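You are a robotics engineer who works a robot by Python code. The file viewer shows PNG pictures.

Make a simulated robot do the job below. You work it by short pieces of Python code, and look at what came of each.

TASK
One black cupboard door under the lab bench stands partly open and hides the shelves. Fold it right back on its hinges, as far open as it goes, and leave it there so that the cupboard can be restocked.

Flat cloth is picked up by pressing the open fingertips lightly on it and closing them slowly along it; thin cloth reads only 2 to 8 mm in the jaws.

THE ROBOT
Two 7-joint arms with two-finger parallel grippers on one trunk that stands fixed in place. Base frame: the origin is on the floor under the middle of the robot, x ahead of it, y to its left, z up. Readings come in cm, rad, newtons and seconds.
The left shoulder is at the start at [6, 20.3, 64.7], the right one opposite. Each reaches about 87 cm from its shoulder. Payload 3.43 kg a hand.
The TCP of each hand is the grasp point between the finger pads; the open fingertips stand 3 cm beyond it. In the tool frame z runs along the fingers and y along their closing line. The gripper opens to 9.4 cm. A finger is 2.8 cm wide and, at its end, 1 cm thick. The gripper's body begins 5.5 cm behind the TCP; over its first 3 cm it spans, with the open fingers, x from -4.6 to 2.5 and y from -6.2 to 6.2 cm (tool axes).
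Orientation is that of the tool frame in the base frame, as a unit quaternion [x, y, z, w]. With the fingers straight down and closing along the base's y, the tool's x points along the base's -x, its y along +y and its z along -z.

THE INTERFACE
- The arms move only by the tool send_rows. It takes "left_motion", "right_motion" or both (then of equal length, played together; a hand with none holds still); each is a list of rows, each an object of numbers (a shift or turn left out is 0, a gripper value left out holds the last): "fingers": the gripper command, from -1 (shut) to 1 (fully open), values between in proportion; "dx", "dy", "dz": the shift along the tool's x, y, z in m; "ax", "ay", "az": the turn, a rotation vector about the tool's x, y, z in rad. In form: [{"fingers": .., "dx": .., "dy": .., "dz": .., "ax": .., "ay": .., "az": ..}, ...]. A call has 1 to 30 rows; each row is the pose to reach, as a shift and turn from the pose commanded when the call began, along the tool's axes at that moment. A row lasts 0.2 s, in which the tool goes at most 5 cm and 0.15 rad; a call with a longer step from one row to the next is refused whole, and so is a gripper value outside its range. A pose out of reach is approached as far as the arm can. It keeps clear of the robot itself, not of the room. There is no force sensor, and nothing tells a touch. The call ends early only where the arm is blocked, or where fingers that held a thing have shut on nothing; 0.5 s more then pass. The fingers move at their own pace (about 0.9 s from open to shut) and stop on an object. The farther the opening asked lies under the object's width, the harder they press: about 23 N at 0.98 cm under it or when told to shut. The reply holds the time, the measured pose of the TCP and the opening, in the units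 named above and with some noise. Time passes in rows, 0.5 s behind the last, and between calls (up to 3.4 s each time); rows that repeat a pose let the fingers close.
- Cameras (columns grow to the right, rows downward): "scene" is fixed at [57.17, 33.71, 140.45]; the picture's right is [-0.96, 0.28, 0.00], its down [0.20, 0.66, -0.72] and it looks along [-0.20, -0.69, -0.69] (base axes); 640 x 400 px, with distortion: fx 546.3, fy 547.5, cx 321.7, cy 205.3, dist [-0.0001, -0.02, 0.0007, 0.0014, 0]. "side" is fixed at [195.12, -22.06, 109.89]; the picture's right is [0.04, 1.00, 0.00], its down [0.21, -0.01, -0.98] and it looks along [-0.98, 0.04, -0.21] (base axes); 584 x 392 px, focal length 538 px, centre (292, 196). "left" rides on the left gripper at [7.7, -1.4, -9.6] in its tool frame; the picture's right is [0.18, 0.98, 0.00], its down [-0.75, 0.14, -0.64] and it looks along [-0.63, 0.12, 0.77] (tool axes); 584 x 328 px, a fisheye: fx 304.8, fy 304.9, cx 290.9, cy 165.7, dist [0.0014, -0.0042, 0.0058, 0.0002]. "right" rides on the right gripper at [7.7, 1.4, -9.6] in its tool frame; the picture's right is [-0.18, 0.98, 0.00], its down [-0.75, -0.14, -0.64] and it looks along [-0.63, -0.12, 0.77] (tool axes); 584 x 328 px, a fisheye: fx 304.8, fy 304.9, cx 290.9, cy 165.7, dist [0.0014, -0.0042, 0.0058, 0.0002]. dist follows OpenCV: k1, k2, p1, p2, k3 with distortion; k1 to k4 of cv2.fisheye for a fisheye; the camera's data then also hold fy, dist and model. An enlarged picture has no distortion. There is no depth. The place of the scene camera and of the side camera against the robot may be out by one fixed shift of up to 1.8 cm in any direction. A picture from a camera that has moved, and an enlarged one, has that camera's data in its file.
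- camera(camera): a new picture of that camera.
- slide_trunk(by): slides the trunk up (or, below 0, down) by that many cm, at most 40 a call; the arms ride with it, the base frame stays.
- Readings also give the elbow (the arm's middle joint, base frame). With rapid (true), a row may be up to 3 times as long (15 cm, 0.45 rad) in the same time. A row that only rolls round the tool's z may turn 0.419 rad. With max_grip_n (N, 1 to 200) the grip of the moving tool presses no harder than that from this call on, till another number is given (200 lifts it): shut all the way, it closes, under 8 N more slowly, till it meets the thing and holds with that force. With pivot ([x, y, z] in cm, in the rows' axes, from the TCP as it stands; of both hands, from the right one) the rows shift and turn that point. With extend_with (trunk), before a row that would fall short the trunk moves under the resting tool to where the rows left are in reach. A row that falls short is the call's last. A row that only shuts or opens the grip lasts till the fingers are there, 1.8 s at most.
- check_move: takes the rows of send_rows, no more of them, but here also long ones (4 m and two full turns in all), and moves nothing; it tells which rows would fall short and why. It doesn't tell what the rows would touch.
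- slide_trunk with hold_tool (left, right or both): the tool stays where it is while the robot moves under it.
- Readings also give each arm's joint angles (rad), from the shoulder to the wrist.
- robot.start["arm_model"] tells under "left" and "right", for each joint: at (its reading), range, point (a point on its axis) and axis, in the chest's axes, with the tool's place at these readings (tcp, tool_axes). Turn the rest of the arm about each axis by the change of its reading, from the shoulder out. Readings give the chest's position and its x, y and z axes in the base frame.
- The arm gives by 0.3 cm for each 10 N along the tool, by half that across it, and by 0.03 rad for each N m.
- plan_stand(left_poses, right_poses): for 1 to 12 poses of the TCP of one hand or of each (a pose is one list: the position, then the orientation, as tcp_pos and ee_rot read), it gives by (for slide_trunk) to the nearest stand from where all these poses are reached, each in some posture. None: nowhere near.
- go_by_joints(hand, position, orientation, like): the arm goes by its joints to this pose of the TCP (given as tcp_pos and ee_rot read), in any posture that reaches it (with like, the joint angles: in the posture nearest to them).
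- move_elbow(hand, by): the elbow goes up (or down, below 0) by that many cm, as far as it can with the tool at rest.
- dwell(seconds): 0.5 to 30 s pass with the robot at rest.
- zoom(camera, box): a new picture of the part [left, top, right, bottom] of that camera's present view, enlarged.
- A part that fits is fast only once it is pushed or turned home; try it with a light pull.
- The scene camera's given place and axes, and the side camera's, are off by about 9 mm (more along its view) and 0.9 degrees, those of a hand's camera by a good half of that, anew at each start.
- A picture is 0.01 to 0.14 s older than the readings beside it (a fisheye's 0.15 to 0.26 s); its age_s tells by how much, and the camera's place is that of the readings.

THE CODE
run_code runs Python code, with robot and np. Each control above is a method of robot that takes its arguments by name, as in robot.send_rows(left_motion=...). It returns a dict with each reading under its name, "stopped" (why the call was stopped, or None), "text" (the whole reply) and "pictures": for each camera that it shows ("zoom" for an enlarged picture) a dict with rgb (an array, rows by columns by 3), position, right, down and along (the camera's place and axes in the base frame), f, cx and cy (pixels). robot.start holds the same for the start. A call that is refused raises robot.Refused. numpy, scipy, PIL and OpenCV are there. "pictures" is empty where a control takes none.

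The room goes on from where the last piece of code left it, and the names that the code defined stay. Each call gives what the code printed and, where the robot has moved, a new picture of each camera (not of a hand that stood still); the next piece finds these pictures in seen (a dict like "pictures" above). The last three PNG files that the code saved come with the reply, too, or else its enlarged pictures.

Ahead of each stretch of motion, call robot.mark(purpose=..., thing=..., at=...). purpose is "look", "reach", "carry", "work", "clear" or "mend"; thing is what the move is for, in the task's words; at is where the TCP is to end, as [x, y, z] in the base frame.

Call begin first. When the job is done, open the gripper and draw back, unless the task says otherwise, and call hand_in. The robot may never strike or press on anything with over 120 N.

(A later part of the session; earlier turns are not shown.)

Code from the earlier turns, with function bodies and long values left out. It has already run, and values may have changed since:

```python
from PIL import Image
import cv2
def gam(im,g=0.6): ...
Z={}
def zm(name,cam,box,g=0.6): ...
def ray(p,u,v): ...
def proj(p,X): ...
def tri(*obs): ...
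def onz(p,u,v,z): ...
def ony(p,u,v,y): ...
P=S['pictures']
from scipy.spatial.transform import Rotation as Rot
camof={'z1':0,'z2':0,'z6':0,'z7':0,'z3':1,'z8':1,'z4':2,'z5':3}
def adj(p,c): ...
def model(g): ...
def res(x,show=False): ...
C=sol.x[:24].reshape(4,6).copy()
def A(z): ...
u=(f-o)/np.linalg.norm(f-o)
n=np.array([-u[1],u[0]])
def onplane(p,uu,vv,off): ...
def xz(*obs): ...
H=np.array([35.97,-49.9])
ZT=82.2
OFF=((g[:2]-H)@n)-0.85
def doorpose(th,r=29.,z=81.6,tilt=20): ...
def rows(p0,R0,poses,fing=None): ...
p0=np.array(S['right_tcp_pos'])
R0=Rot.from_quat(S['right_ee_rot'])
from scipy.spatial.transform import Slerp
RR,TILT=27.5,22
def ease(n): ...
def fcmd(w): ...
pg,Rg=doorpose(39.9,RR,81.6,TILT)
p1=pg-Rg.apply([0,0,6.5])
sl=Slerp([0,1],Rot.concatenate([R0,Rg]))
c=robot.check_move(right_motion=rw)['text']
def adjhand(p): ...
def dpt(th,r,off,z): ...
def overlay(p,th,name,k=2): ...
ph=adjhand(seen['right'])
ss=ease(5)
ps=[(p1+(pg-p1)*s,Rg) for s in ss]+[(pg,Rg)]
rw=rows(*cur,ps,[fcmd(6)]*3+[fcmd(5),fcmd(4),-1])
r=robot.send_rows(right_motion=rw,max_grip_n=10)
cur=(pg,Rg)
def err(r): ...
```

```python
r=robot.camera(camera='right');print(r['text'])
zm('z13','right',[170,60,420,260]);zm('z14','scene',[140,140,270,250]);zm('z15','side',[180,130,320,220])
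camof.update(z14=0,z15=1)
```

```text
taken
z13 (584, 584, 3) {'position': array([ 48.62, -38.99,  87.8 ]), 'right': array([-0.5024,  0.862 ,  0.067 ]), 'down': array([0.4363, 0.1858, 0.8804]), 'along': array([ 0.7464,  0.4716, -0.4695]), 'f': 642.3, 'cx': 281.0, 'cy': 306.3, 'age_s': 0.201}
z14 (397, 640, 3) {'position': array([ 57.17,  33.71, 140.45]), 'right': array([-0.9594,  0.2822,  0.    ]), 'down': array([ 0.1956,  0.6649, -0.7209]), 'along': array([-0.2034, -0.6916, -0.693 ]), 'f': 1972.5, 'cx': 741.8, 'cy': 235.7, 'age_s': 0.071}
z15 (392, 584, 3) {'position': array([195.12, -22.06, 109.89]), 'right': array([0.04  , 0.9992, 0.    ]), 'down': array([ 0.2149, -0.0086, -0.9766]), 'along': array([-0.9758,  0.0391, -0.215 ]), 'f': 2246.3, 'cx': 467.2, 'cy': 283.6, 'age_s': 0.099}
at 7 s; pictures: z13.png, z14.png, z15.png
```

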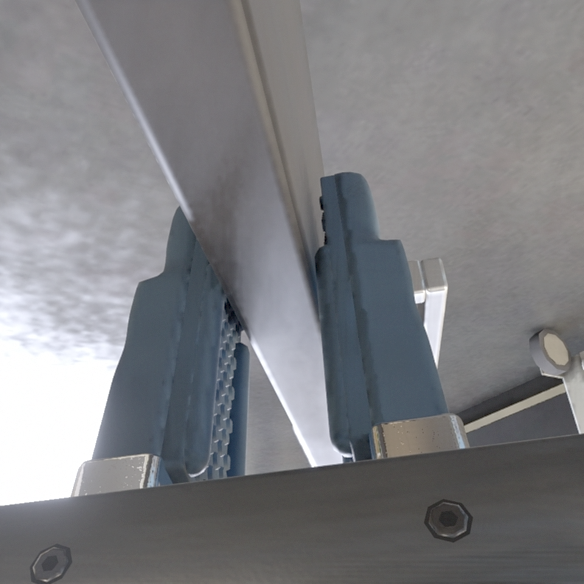

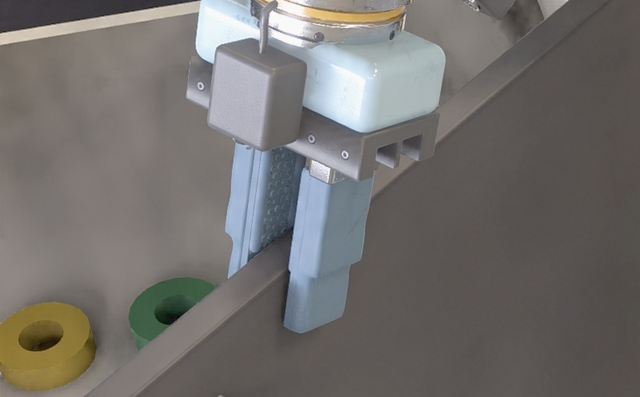

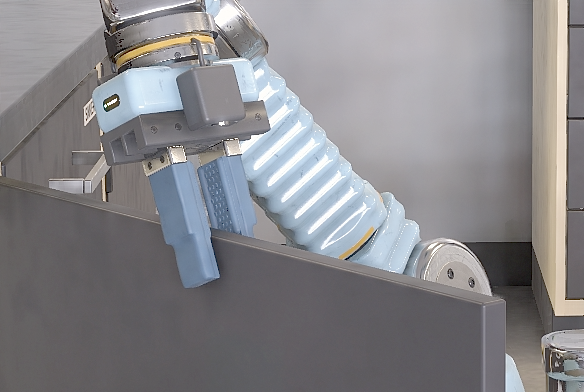

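```python
def arc(t0,t1,nr):
    global cur,TH
    ps=[doorpose(t0+(t1-t0)*s,RR,81.6,TILT) for s in ease(nr)]
    r=robot.send_rows(right_motion=rows(*cur,ps));cur=ps[-1];TH=t1
    print('angle',t1,end=' ');err(r);return r
robot.mark(purpose='work',thing='black cupboard door',at=[float(a) for a in doorpose(91,RR,81.6,TILT)[0]])
r=arc(39.9,84,18);print(r['text'])
```

```text
angle 84 tool-frame error [-0.12  0.02 -0.37] [ 0.    -0.004  0.002] width 2.25 stopped None
time_s: 10.7
left_tcp_pos: [31.16, 3.27, 94.64]
left_ee_rot: [-0.001, 1.0, 0.0, -0.002]
left_grip_width: 9.37
left_joint angles: [-1.058, 0.222, -0.175, 1.18, -0.201, 2.011, 0.822]
left_elbow: [12.22, 22.93, 98.6]
right_tcp_pos: [40.07, -22.71, 81.99]
right_ee_rot: [-0.656, 0.73, 0.129, 0.143]
right_grip_width: 2.25
right_joint angles: [1.028, -0.129, 1.002, 1.648, 0.143, 1.524, -1.503]
right_elbow: [7.26, -28.64, 98.41]
right joints allow a turn about the tool's z of: [5.236, -1.571]
trunk travel left (down, up): [-20.2, 4.8]
chest position: [0.14, -0.1, 64.48]
chest axes: [[1.0, 0.0, -0.0013], [0.0, 1.0, 0.0007], [0.0013, -0.0007, 1.0]]
at 11 s; pictures: scene, right, side
```

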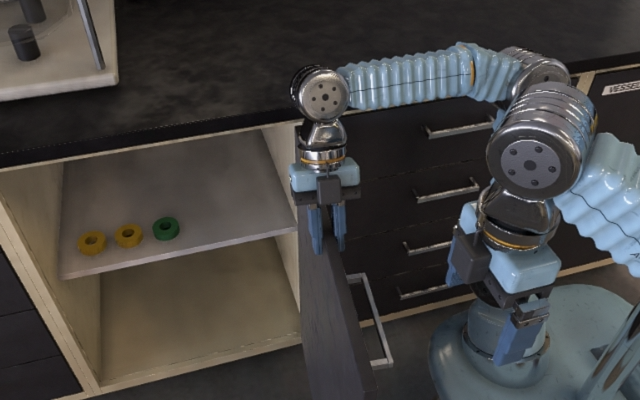

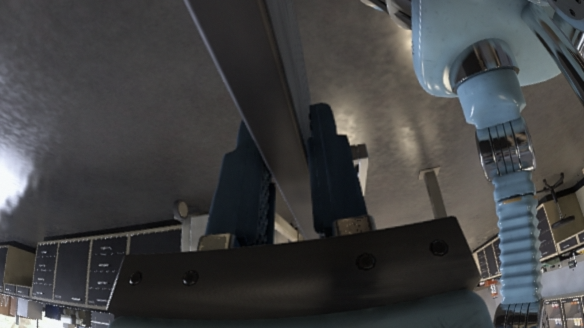

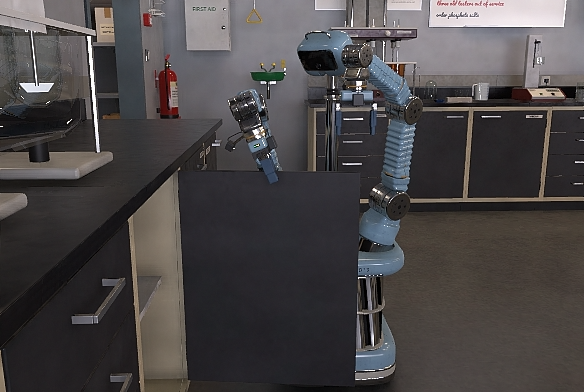

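```python
def lag(r): return -cur[1].inv().apply(np.array(r['right_tcp_pos'])-cur[0])[1]+max(0,r['right_grip_width']-2.25)/2
for t in(86.5,89,91.2,93):
    r=arc(TH,t,2)
    if r['stopped'] or lag(r)>0.15: break
print(TH,lag(r))
```

```text
angle 86.5 tool-frame error [-0.2  -0.04 -0.33] [ 0.004 -0.005  0.003] width 2.25 stopped None
angle 89 tool-frame error [-0.19  0.06 -0.37] [ 0.006  0.001 -0.001] width 2.25 stopped None
angle 91.2 tool-frame error [-0.15  0.04 -0.27] [ 0.005 -0.     0.003] width 2.25 stopped None
angle 93 tool-frame error [-0.24  0.1  -0.22] [ 0.005 -0.     0.004] width 2.25 stopped None
93 -0.10430277017209288
at 14 s; pictures: scene, right, side
```

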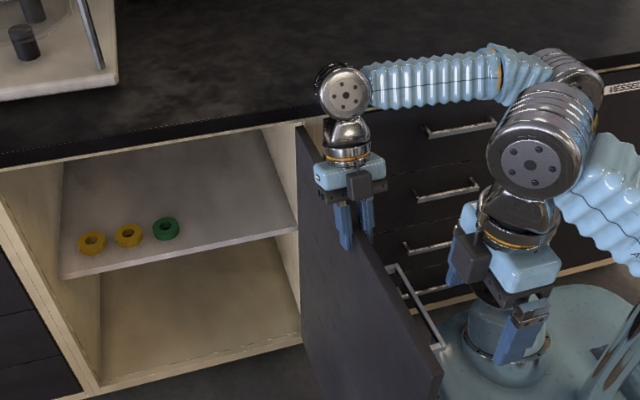

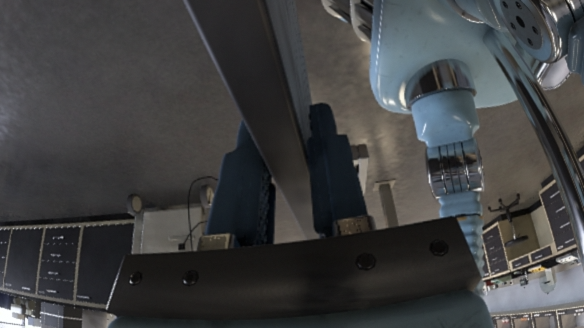

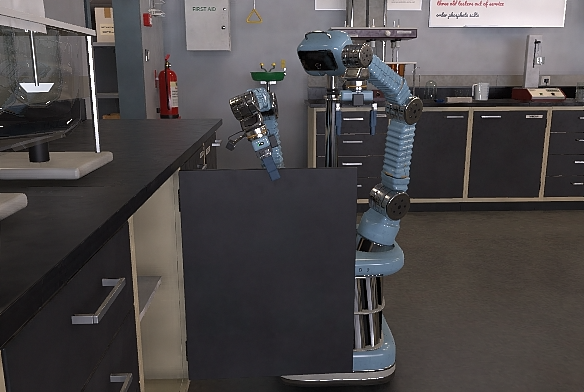

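```python
r_=robot.camera(camera='left');pl=r_['pictures']['left']
overlay(adj(pl,C[3]),93,'o2.png')
overlay(adj(seen['scene'],C[0]),93,'o3.png')
zm('z16','left',[120,0,440,130]);camof['z16']=3
```

```text
z16 (584, 584, 3) {'position': array([ 23.52,   1.85, 104.25]), 'right': array([-0.1856,  0.9826,  0.0011]), 'down': array([0.7547, 0.1418, 0.6405]), 'along': array([ 0.6292,  0.1198, -0.7679]), 'f': 445.7, 'cx': 316.6, 'cy': 471.5, 'age_s': 0.232}
at 14 s; pictures: o2.png, o3.png, z16.png
```

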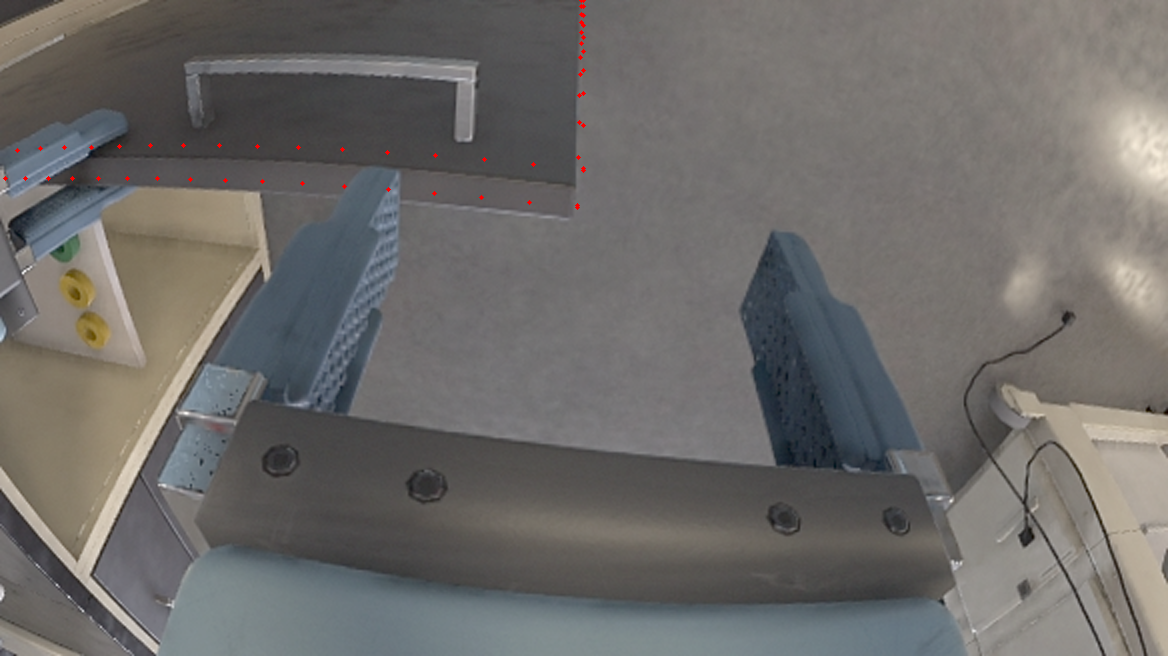

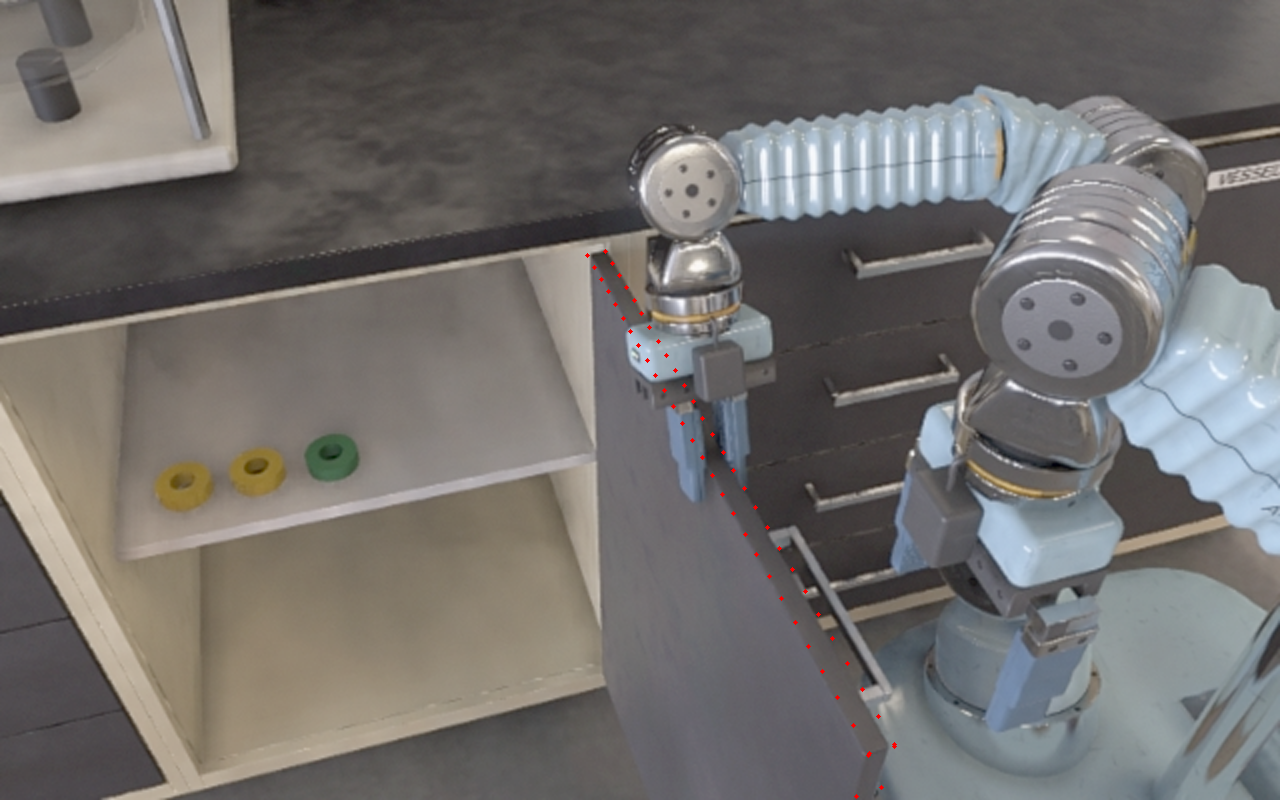

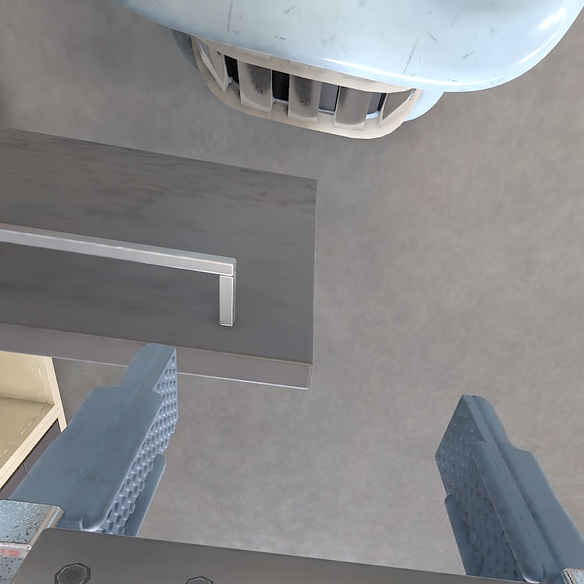

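```python
print(onz(A('z16'),316,180,13.3),onz(A('z16'),311,365,82.2),onz(A('z16'),322,133,30.7))
robot.mark(purpose='work',thing='black cupboard door',at=[float(a) for a in doorpose(97,RR,81.6,TILT)[0]])
for t in(95,96.8,98.4):
    r=arc(TH,t,2)
    if r['stopped'] or lag(r)>0.12: break
print(TH,lag(r))
zm('z17','left',[120,0,440,130]);camof['z17']=3
```

```text
[34.15  3.26 13.3 ] [34.43  3.35 82.2 ] [26.85  2.79 30.7 ]
angle 95 tool-frame error [-0.24  0.03 -0.32] [0.003 0.005 0.003] width 2.25 stopped None
angle 96.8 tool-frame error [-0.14  0.05 -0.33] [0.006 0.001 0.007] width 2.25 stopped None
angle 98.4 tool-frame error [-0.25  0.03 -0.35] [0.002 0.    0.006] width 2.25 stopped None
98.4 -0.027712813486095136
z17 (584, 584, 3) {'position': array([ 23.54,   1.86, 104.25]), 'right': array([-0.1856,  0.9826,  0.0011]), 'down': array([0.7547, 0.1419, 0.6404]), 'along': array([ 0.6292,  0.1197, -0.7679]), 'f': 445.7, 'cx': 316.6, 'cy': 471.5, 'age_s': 0.227}
at 16 s; pictures: scene, right, side, z17.png
```

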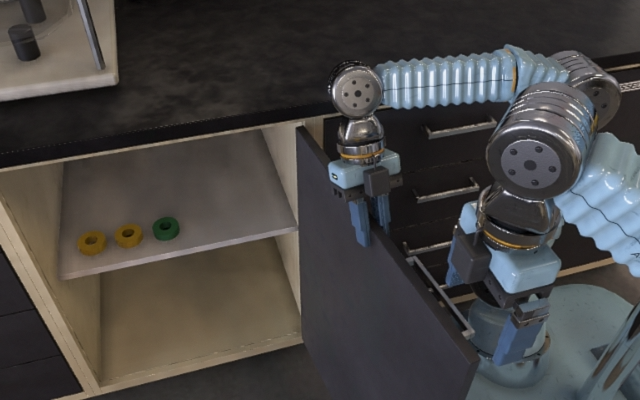

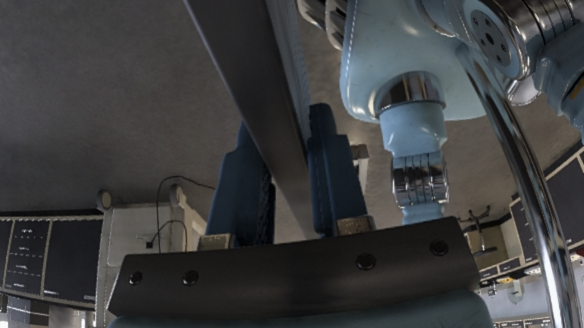

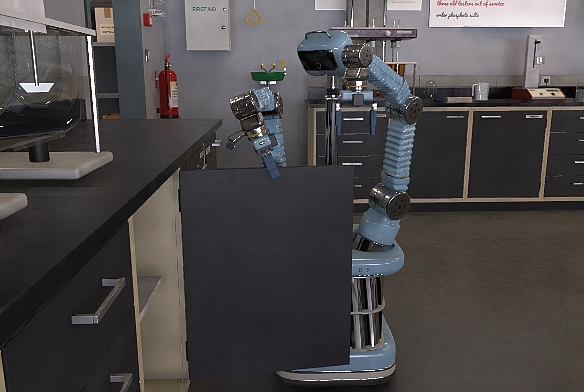

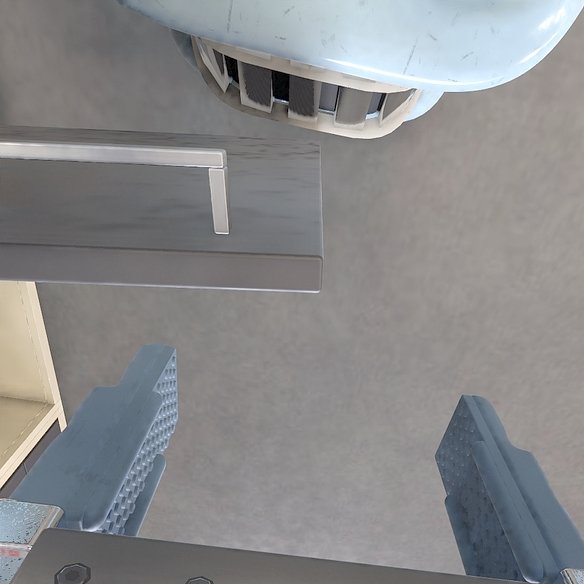

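```python
print(onz(A('z17'),320,144,13.3),onz(A('z17'),323,257,82.2),onz(A('z17'),322,133,30.7))
zm('z18','right',[260,0,400,110],0.5)
zm('z19','left',[230,0,350,60]);camof['z19']=3
zm('z20','side',[300,240,420,392]);camof['z20']=1
```

```text
[29.13  3.   13.3 ] [29.02  2.95 82.2 ] [26.87  2.79 30.7 ]
z18 (584, 584, 3) {'position': array([ 33.14, -33.35,  87.88]), 'right': array([-0.997 ,  0.0324,  0.0697]), 'down': array([0.0767, 0.4729, 0.8778]), 'along': array([-0.0046,  0.8805, -0.474 ]), 'f': 1098.5, 'cx': 124.0, 'cy': 742.6, 'age_s': 0.193}
z19 (584, 584, 3) {'position': array([ 23.54,   1.86, 104.25]), 'right': array([-0.1856,  0.9826,  0.0011]), 'down': array([0.7547, 0.1419, 0.6404]), 'along': array([ 0.6292,  0.1197, -0.7679]), 'f': 1315.0, 'cx': 296.5, 'cy': 932.5, 'age_s': 0.227}
z20 (392, 584, 3) {'position': array([195.12, -22.06, 109.89]), 'right': array([0.04  , 0.9992, 0.    ]), 'down': array([ 0.2149, -0.0086, -0.9766]), 'along': array([-0.9758,  0.0391, -0.215 ]), 'f': 1388.8, 'cx': 116.6, 'cy': -113.5, 'age_s': 0.125}
at 16 s; pictures: z18.png, z19.png, z20.png
```

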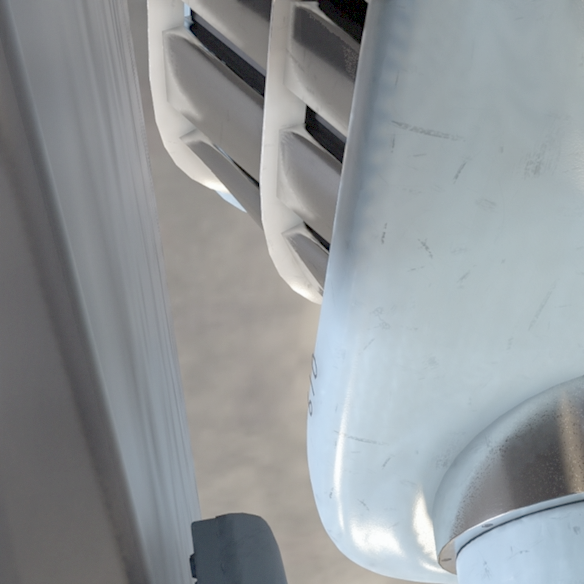

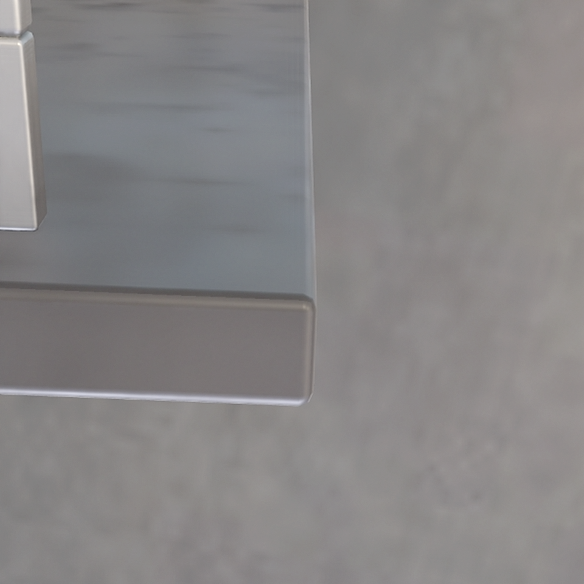

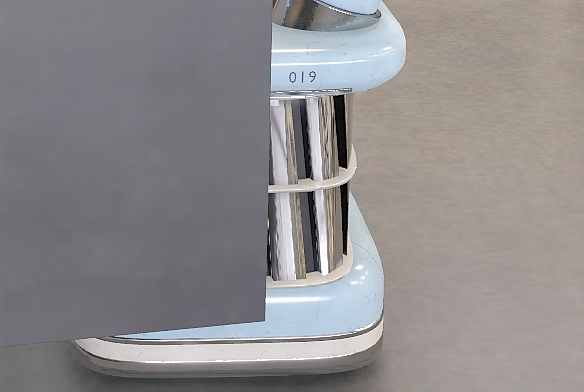

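```python
p=adjhand(Z['z18'])
for uv in[(147,0),(149,60),(155,115)]: print('ring',onz(p,*uv,17.2))
for uv in[(272,0),(263,150)]: print('mid ring',onz(p,*uv,30.7))
for uv in[(128,0),(137,60),(145,115),(170,330),(199,510)]: print('door edge',ony(p,*uv,3.0))
for uv in[(245,112),(290,125),(322,132),(360,138)]: print('ring left',onz(A('z17'),*uv,17.2))
print(xz((A('z20'),285,285),(A('z17'),322,132)),xz((A('z20'),285,285),(p,149,60)))
```

```text
ring [27.2   3.27 17.2 ]
ring [27.13  6.83 17.2 ]
ring [26.78 10.42 17.2 ]
mid ring [22.16 -3.34 30.7 ]
mid ring [21.99  4.47 30.7 ]
door edge [28.38  3.   17.56]
door edge [28.38  3.   23.77]
door edge [28.39  3.   28.99]
door edge [28.74  3.   45.93]
door edge [28.62  3.   57.03]
ring left [27.12 -9.02 17.2 ]
ring left [27.41 -2.06 17.2 ]
ring left [27.35  2.97 17.2 ]
ring left [27.    8.96 17.2 ]
[27.4 16.7] [27.1 16.6]
at 16 s; pictures: none, as the robot has not moved
```

```python
robot.mark(purpose='work',thing='black cupboard door',at=[float(a) for a in doorpose(100,RR,81.6,TILT)[0]])
r=arc(TH,99.7,2)
zm('z21','right',[260,0,400,110],0.5)
zm('z22','left',[120,0,440,130]);camof['z22']=3
zm('z23','left',[150,0,400,20]);camof['z23']=3
```

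```text
angle 99.7 tool-frame error [-0.2   0.02 -0.26] [0.003 0.003 0.004] width 2.25 stopped None
z21 (584, 584, 3) {'position': array([ 32.79, -33.43,  87.89]), 'right': array([-0.9977,  0.0077,  0.0678]), 'down': array([0.0633, 0.4762, 0.8771]), 'along': array([-0.0256,  0.8793, -0.4755]), 'f': 1098.5, 'cx': 124.0, 'cy': 742.6, 'age_s': 0.213}
z22 (584, 584, 3) {'position': array([ 23.54,   1.87, 104.25]), 'right': array([-1.856e-01,  9.826e-01,  9.000e-04]), 'down': array([0.7548, 0.1419, 0.6404]), 'along': array([ 0.6291,  0.1196, -0.768 ]), 'f': 445.7, 'cx': 316.6, 'cy': 471.5, 'age_s': 0.247}
z23 (584, 584, 3) {'position': array([ 23.54,   1.87, 104.25]), 'right': array([-1.856e-01,  9.826e-01,  9.000e-04]), 'down': array([0.7548, 0.1419, 0.6404]), 'along': array([ 0.6291,  0.1196, -0.768 ]), 'f': 596.6, 'cx': 334.0, 'cy': 643.0, 'age_s': 0.247}
at 17 s; pictures: scene, right, side, z21.png, z22.png, z23.png
```

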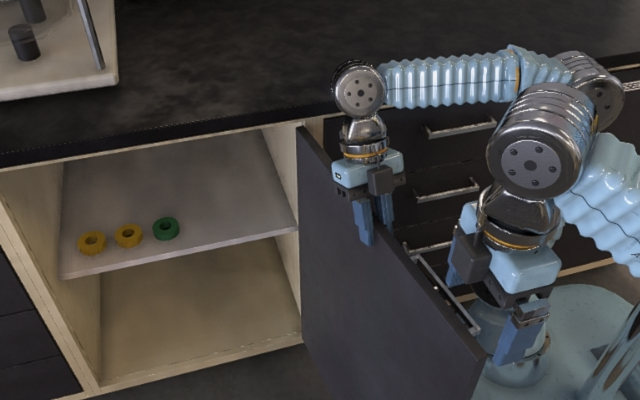

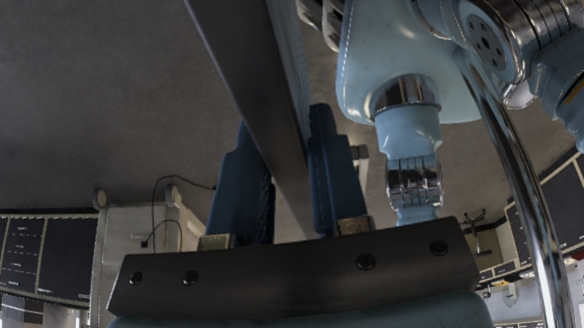

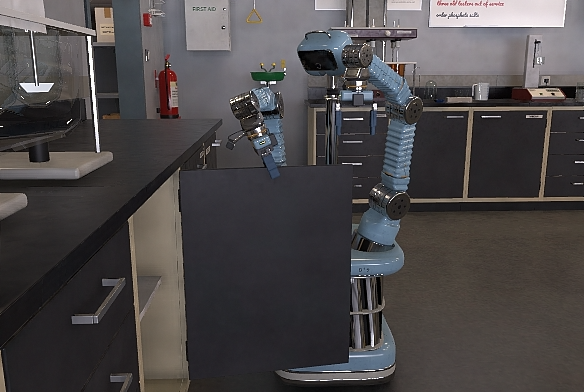

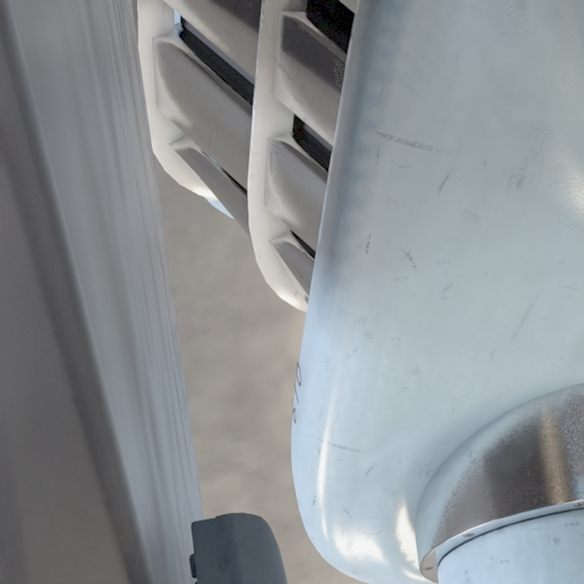

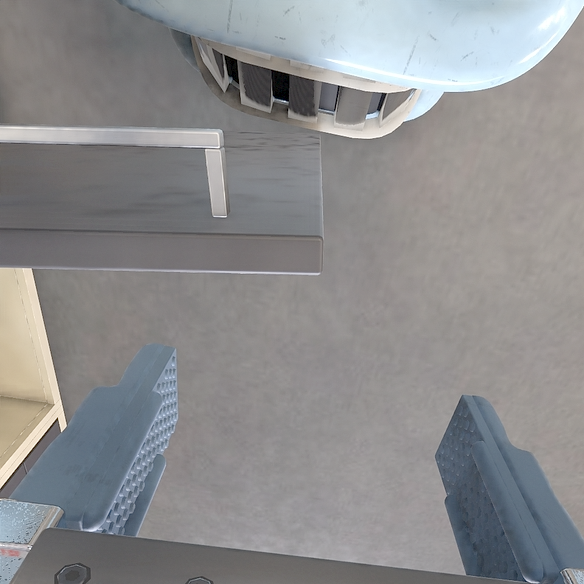

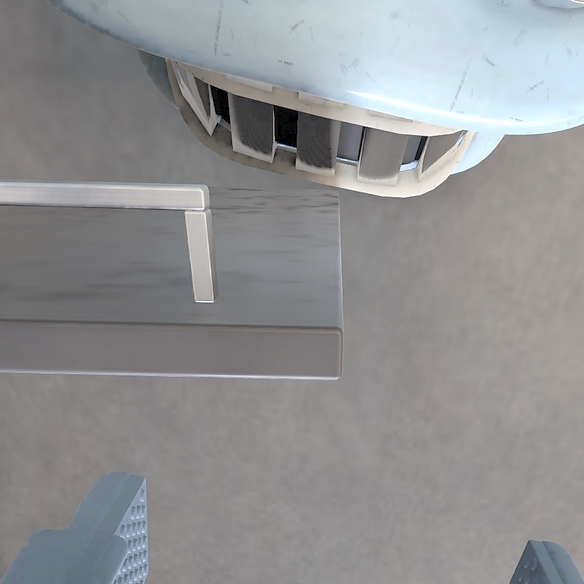

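```python
def doorang(name):
    p=A(name);im=cv2.GaussianBlur(gam(p['rgb']).astype(float).mean(2),(0,0),1.0)
    best=[]
    for th in np.arange(90,115,0.02):
        sc=0
        for off,sgn in((-0.40,1),(-2.0,1)):
            a=proj(p,[dpt(th,r_,off+0.08,ZT) for r_ in np.linspace(50,53,8)]);b=proj(p,[dpt(th,r_,off-0.08,ZT) for r_ in np.linspace(50,53,8)])
            from scipy.ndimage import map_coordinates as mc
            sc+=abs((mc(im,a[:,::-1].T,order=1)-mc(im,b[:,::-1].T,order=1)).mean())
        best.append((sc,th))
    return round(max(best)[1],2)
print([doorang(k) for k in('z16','z17','z22')])
r=arc(TH,100.9,2)
zm('z24','left',[150,0,400,20]);camof['z24']=3
print(doorang('z23'),doorang('z24'))
```

```text
[np.float64(106.94), np.float64(106.86), np.float64(106.86)]
angle 100.9 tool-frame error [-0.15  0.17 -0.34] [0.003 0.001 0.005] width 2.25 stopped None
z24 (584, 584, 3) {'position': array([ 23.54,   1.86, 104.25]), 'right': array([-0.1856,  0.9826,  0.001 ]), 'down': array([0.7548, 0.1419, 0.6404]), 'along': array([ 0.6291,  0.1197, -0.768 ]), 'f': 596.6, 'cx': 334.0, 'cy': 643.0, 'age_s': 0.25}
107.26 107.32
at 18 s; pictures: scene, right, side, z24.png
```

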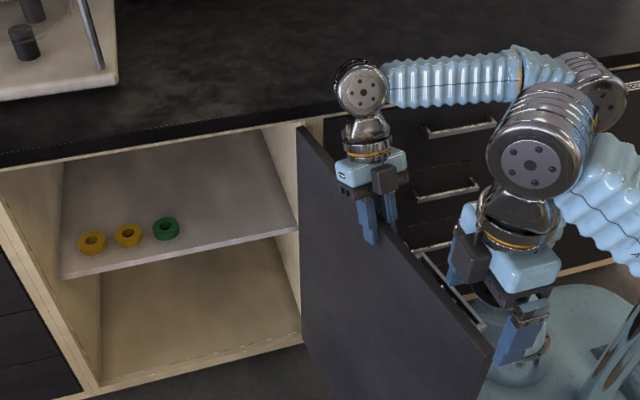

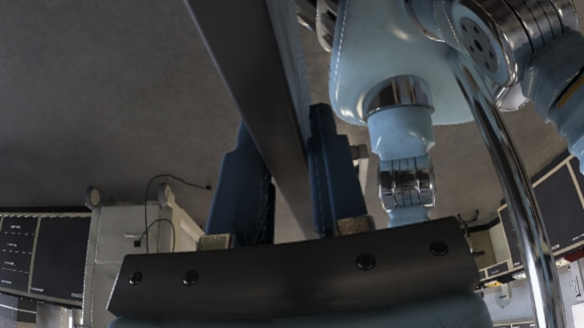

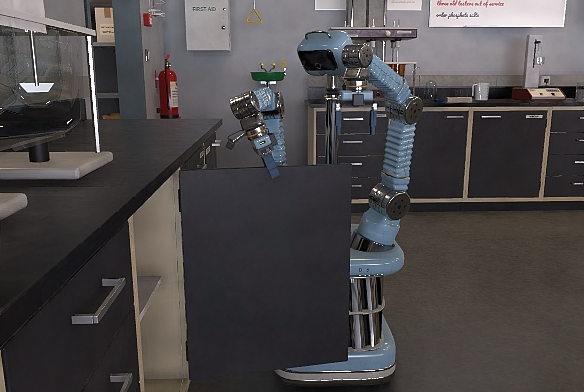

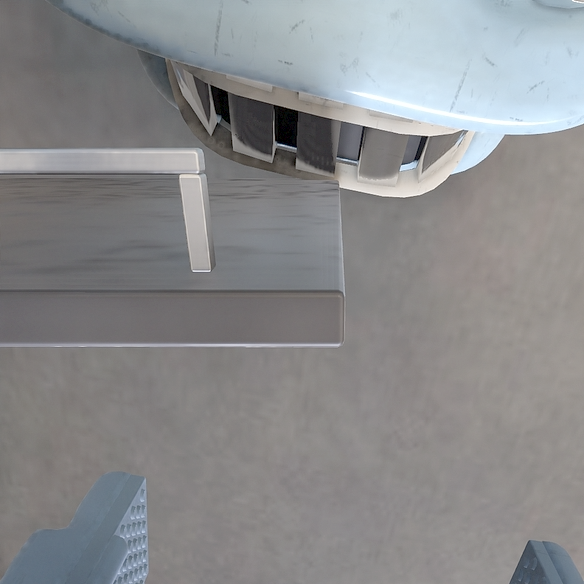

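```python
def ang(name,uu,vv):
    X=onz(A(name),uu,vv,ZT);d=X[:2]-H;return round(float(np.degrees(np.arctan2(d[1],d[0])+0.4/53.5)),2)
print(ang('z23',342,328),ang('z24',343,291))
robot.mark(purpose='work',thing='black cupboard door',at=[float(a) for a in doorpose(103,RR,81.6,TILT)[0]])
for t in(102.2,103.4):
    r=arc(TH,t,2)
    if r['stopped'] or lag(r)>0.08: break
zm('z25','left',[150,0,400,20]);camof['z25']=3
```

```text
98.85 100.02
angle 102.2 tool-frame error [-0.08  0.03 -0.33] [0.009 0.003 0.005] width 2.25 stopped None
angle 103.4 tool-frame error [-0.11 -0.47 -0.28] [ 0.01  -0.002  0.007] width 2.28 stopped None
z25 (584, 584, 3) {'position': array([ 23.54,   1.82, 104.43]), 'right': array([-1.867e-01,  9.824e-01,  1.000e-04]), 'down': array([0.7545, 0.1433, 0.6404]), 'along': array([ 0.6292,  0.1197, -0.7681]), 'f': 596.6, 'cx': 334.0, 'cy': 643.0, 'age_s': 0.257}
at 20 s; pictures: scene, right, side, z25.png
```

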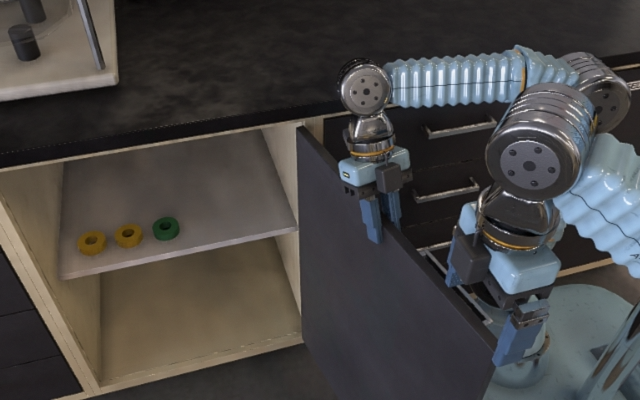

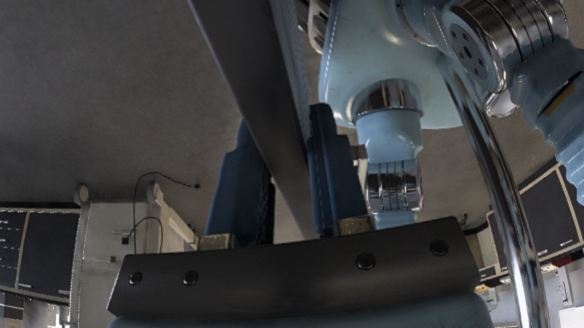

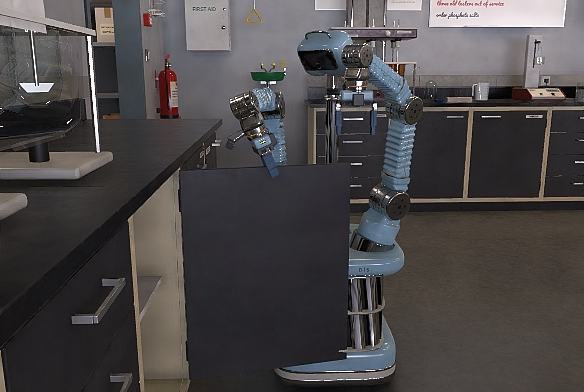

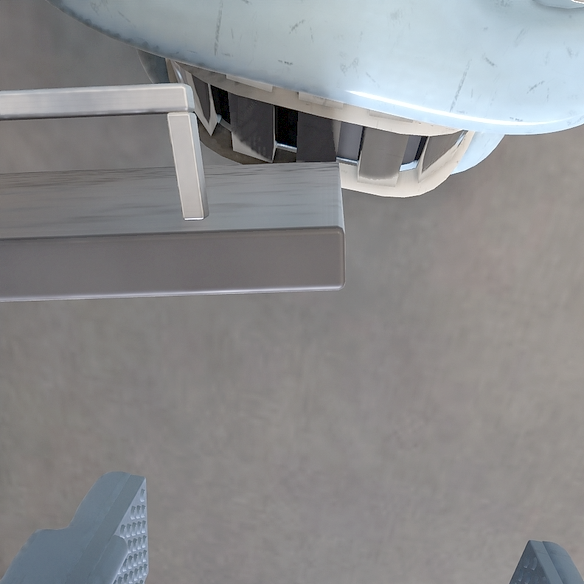

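```python
print(r['text']);print(ang('z25',343,227))
zm('z26','side',[310,320,390,385]);camof['z26']=1
zm('z27','scene',[270,105,350,175]);camof['z27']=0
zm('z28','left',[0,0,200,130]);camof['z28']=3
```

```text
time_s: 19.6
left_tcp_pos: [31.13, 3.43, 94.66]
left_ee_rot: [-0.001, 1.0, 0.0, -0.002]
left_grip_width: 9.37
left_joint angles: [-1.059, 0.218, -0.173, 1.183, -0.201, 2.009, 0.824]
left_elbow: [12.02, 22.8, 98.62]
right_tcp_pos: [31.27, -22.75, 81.9]
right_ee_rot: [0.768, -0.612, -0.148, -0.122]
right_grip_width: 2.28
right_joint angles: [0.906, -0.377, 0.707, 1.826, 0.251, 1.686, -2.009]
right_elbow: [1.78, -22.84, 98.91]
right joints allow a turn about the tool's z of: [5.585, -1.222]
trunk travel left (down, up): [-20.2, 4.8]
chest position: [0.21, -0.18, 64.69]
chest axes: [[1.0, 0.0002, -0.0026], [-0.0002, 1.0, 0.0005], [0.0026, -0.0005, 1.0]]
101.85
z26 (392, 584, 3) {'position': array([195.12, -22.06, 109.89]), 'right': array([0.04  , 0.9992, 0.    ]), 'down': array([ 0.2149, -0.0086, -0.9766]), 'along': array([-0.9758,  0.0391, -0.215 ]), 'f': 3247.6, 'cx': -57.8, 'cy': -747.8, 'age_s': 0.089}
z27 (397, 640, 3) {'position': array([ 57.17,  33.71, 140.45]), 'right': array([-0.9594,  0.2822,  0.    ]), 'down': array([ 0.1956,  0.6649, -0.7209]), 'along': array([-0.2034, -0.6916, -0.693 ]), 'f': 3102.2, 'cx': 386.7, 'cy': 568.6, 'age_s': 0.126}
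z28 (584, 584, 3) {'position': array([ 23.54,   1.82, 104.43]), 'right': array([-1.867e-01,  9.824e-01,  1.000e-04]), 'down': array([0.7545, 0.1433, 0.6404]), 'along': array([ 0.6292,  0.1197, -0.7681]), 'f': 428.0, 'cx': 715.9, 'cy': 521.6, 'age_s': 0.257}
at 20 s; pictures: z26.png, z27.png, z28.png
```

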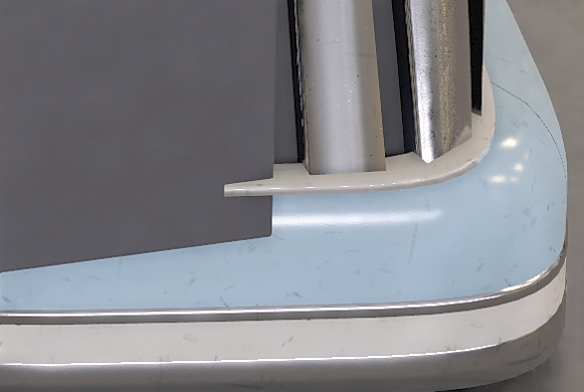

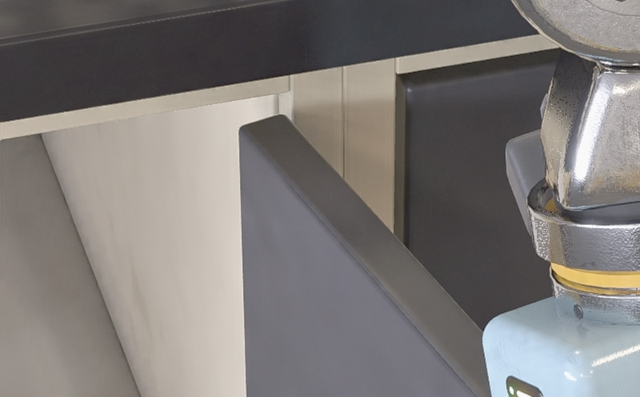

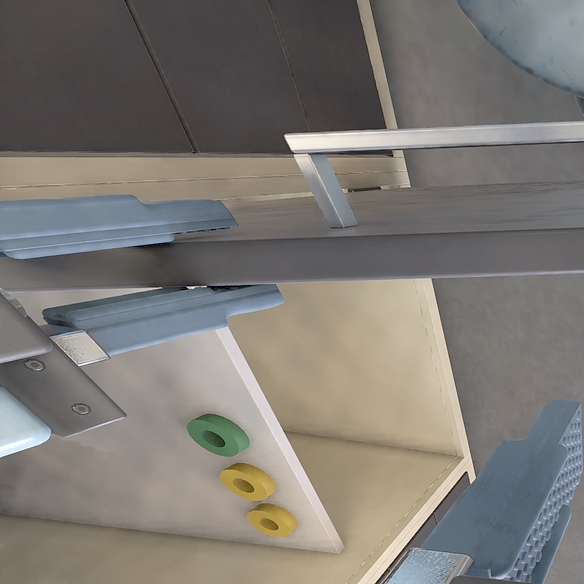

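```python
Bt=np.array([[-0.18,0.98,0],[-0.75,-0.14,-0.64],[-0.63,-0.12,0.77]]).T
Bt=R0.as_matrix().T@np.stack([P['right'][k] for k in('right','down','along')],1)
def tcp_from(p):
    R=Rot.from_matrix(np.stack([p[k] for k in('right','down','along')],1)@Bt.T)
    return p['position']-R.apply([7.7,1.4,-9.6]),R
rr=robot.camera(camera='right');print({k:v for k,v in rr.items() if k!='pictures'})
for p,t in((Z['z18'],98.4),(Z['z21'],99.7),(seen['right'] if 'right' in seen else rr['pictures']['right'],103.4),(rr['pictures']['right'],103.4)):
    q,R=tcp_from(p);pp,RRr=doorpose(t,RR,81.6,TILT)
    print(t,q.round(2),RRr.inv().apply(q-pp).round(2),(RRr.inv()*R).as_rotvec().round(4))
zm('z29','side',[330,230,410,385],0.5)
zm('z30','right',[170,0,420,260],0.6)
```

```text
{'stopped': None, 'text': 'taken', 'taken': ''}
98.4 [ 33.   -22.55  81.82] [-0.08  0.19 -0.21] [-0.0011  0.0032  0.007 ]
99.7 [ 32.4  -22.64  81.82] [-0.05  0.18 -0.21] [-0.0005  0.0052  0.0044]
103.4 [ 31.12 -22.83  81.77] [-0.03 -0.3  -0.17] [0.0056 0.0046 0.0082]
103.4 [ 31.12 -22.83  81.77] [-0.03 -0.3  -0.17] [0.0056 0.0046 0.0082]
z29 (392, 584, 3) {'position': array([195.12, -22.06, 109.89]), 'right': array([0.04  , 0.9992, 0.    ]), 'down': array([ 0.2149, -0.0086, -0.9766]), 'along': array([-0.9758,  0.0391, -0.215 ]), 'f': 1361.9, 'cx': 94.7, 'cy': -86.0, 'age_s': 0.089}
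z30 (584, 584, 3) {'position': array([ 32.12, -33.58,  87.83]), 'right': array([-0.9966, -0.0511,  0.0637]), 'down': array([0.0317, 0.4777, 0.8779]), 'along': array([-0.0753,  0.8771, -0.4745]), 'f': 589.9, 'cx': 281.0, 'cy': 382.7, 'age_s': 0.223}
at 20 s; pictures: z29.png, z30.png
```

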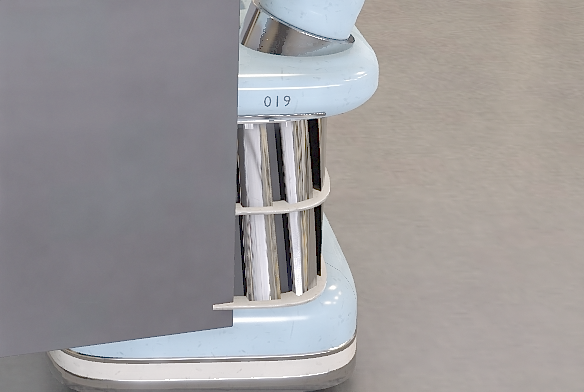

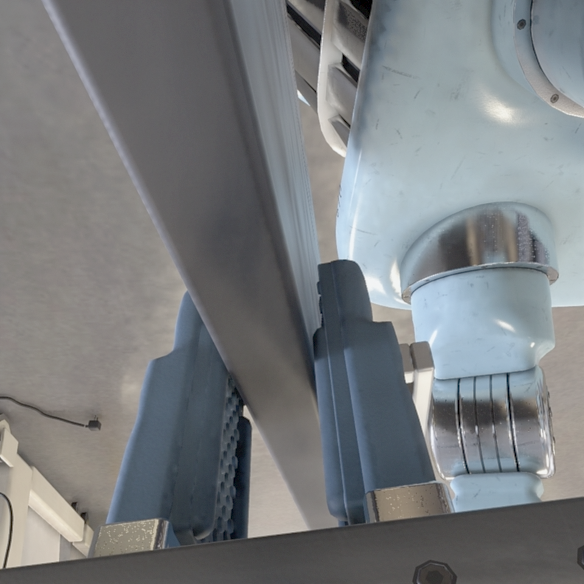

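```python
zm('z31','side',[335,255,405,320],0.5)
zm('z32','right',[285,0,365,60],0.5)
zm('z33','left',[100,0,480,8],0.5);camof['z33']=3
im=Image.fromarray(gam(Z['z11']['rgb'],0.6)).crop((40,120,320,260)).resize((1120,560),Image.LANCZOS);im.save('c1.png')
```

```text
z31 (392, 584, 3) {'position': array([195.12, -22.06, 109.89]), 'right': array([0.04  , 0.9992, 0.    ]), 'down': array([ 0.2149, -0.0086, -0.9766]), 'along': array([-0.9758,  0.0391, -0.215 ]), 'f': 3247.6, 'cx': -178.4, 'cy': -355.8, 'age_s': 0.089}
z32 (584, 584, 3) {'position': array([ 32.12, -33.58,  87.83]), 'right': array([-0.9966, -0.0511,  0.0637]), 'down': array([0.0317, 0.4777, 0.8779]), 'along': array([-0.0753,  0.8771, -0.4745]), 'f': 1959.7, 'cx': 41.8, 'cy': 1251.4, 'age_s': 0.223}
z33 (584, 584, 3) {'position': array([ 23.54,   1.82, 104.43]), 'right': array([-1.867e-01,  9.824e-01,  1.000e-04]), 'down': array([0.7545, 0.1433, 0.6404]), 'along': array([ 0.6292,  0.1197, -0.7681]), 'f': 357.0, 'cx': 293.7, 'cy': 520.8, 'age_s': 0.257}
at 20 s; pictures: z32.png, z33.png, c1.png
```

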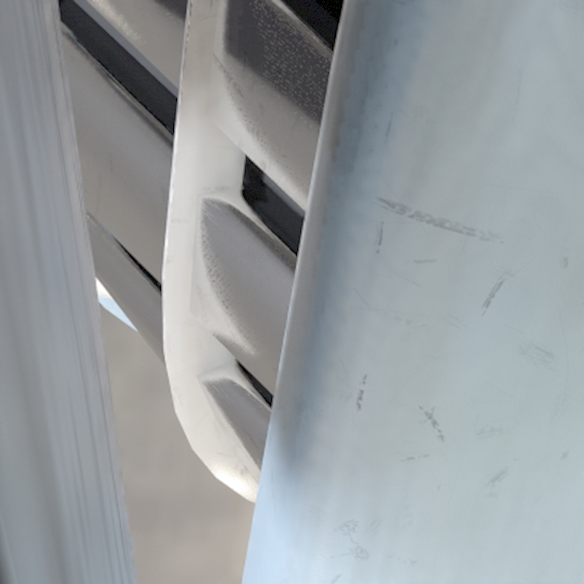

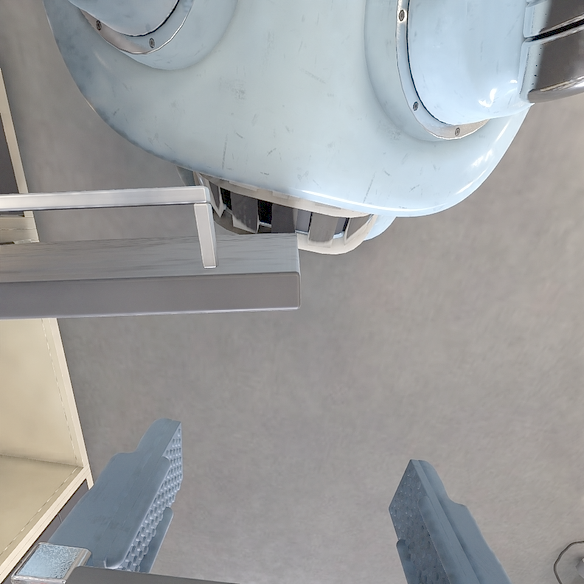

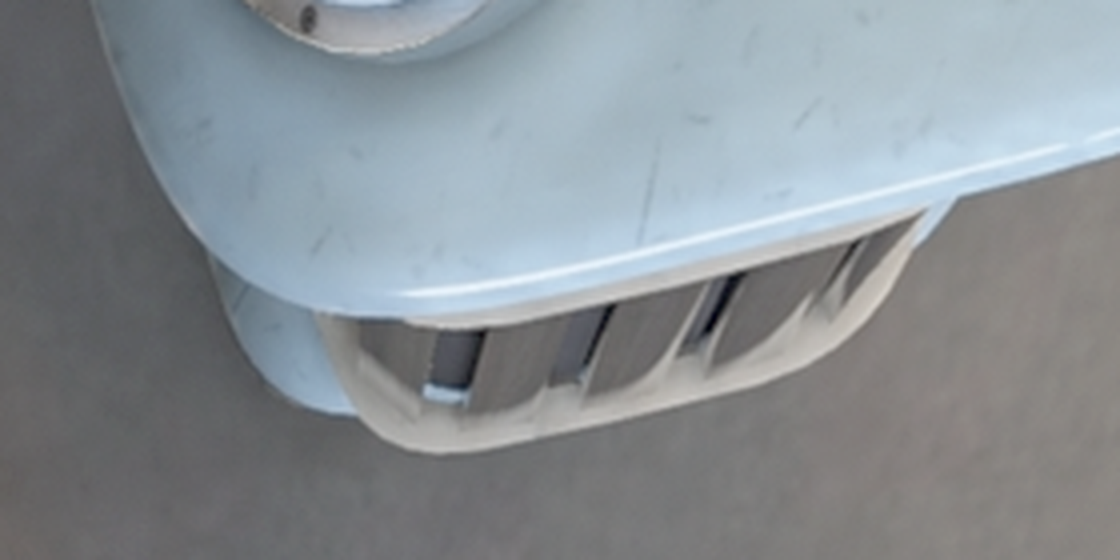

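View /workdir/runs/start0/z31.png

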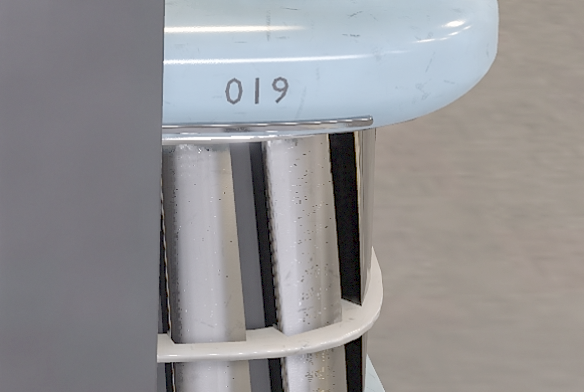

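```python
zm('z34','scene',[460,325,540,385],0.5);camof['z34']=0
pend,Rend=doorpose(102.1,RR,81.6,TILT);pup=pend-Rend.apply([0,0,14.])
robot.mark(purpose='clear',thing='black cupboard door',at=[float(a) for a in pup])
r=arc(TH,102.1,2)
zm('z35','scene',[460,325,540,385],0.5);camof['z35']=0
zm('z36','left',[150,0,400,20]);camof['z36']=3
```

```text
z34 (397, 640, 3) {'position': array([ 57.17,  33.71, 140.45]), 'right': array([-0.9594,  0.2822,  0.    ]), 'down': array([ 0.1956,  0.6649, -0.7209]), 'along': array([-0.2034, -0.6916, -0.693 ]), 'f': 3620.7, 'cx': -860.3, 'cy': -790.9, 'age_s': 0.126}
angle 102.1 tool-frame error [-0.15  0.15 -0.26] [ 0.005 -0.    -0.002] width 2.26 stopped None
z35 (397, 640, 3) {'position': array([ 57.17,  33.71, 140.45]), 'right': array([-0.9594,  0.2822,  0.    ]), 'down': array([ 0.1956,  0.6649, -0.7209]), 'along': array([-0.2034, -0.6916, -0.693 ]), 'f': 3620.7, 'cx': -860.3, 'cy': -790.9, 'age_s': 0.063}
z36 (584, 584, 3) {'position': array([ 23.44,   1.89, 104.31]), 'right': array([-0.1832,  0.9831,  0.    ]), 'down': array([0.754 , 0.1405, 0.6416]), 'along': array([ 0.6307,  0.1175, -0.7671]), 'f': 596.6, 'cx': 334.0, 'cy': 643.0, 'age_s': 0.226}
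at 20 s; pictures: scene, side, z34.png, z35.png, z36.png
```

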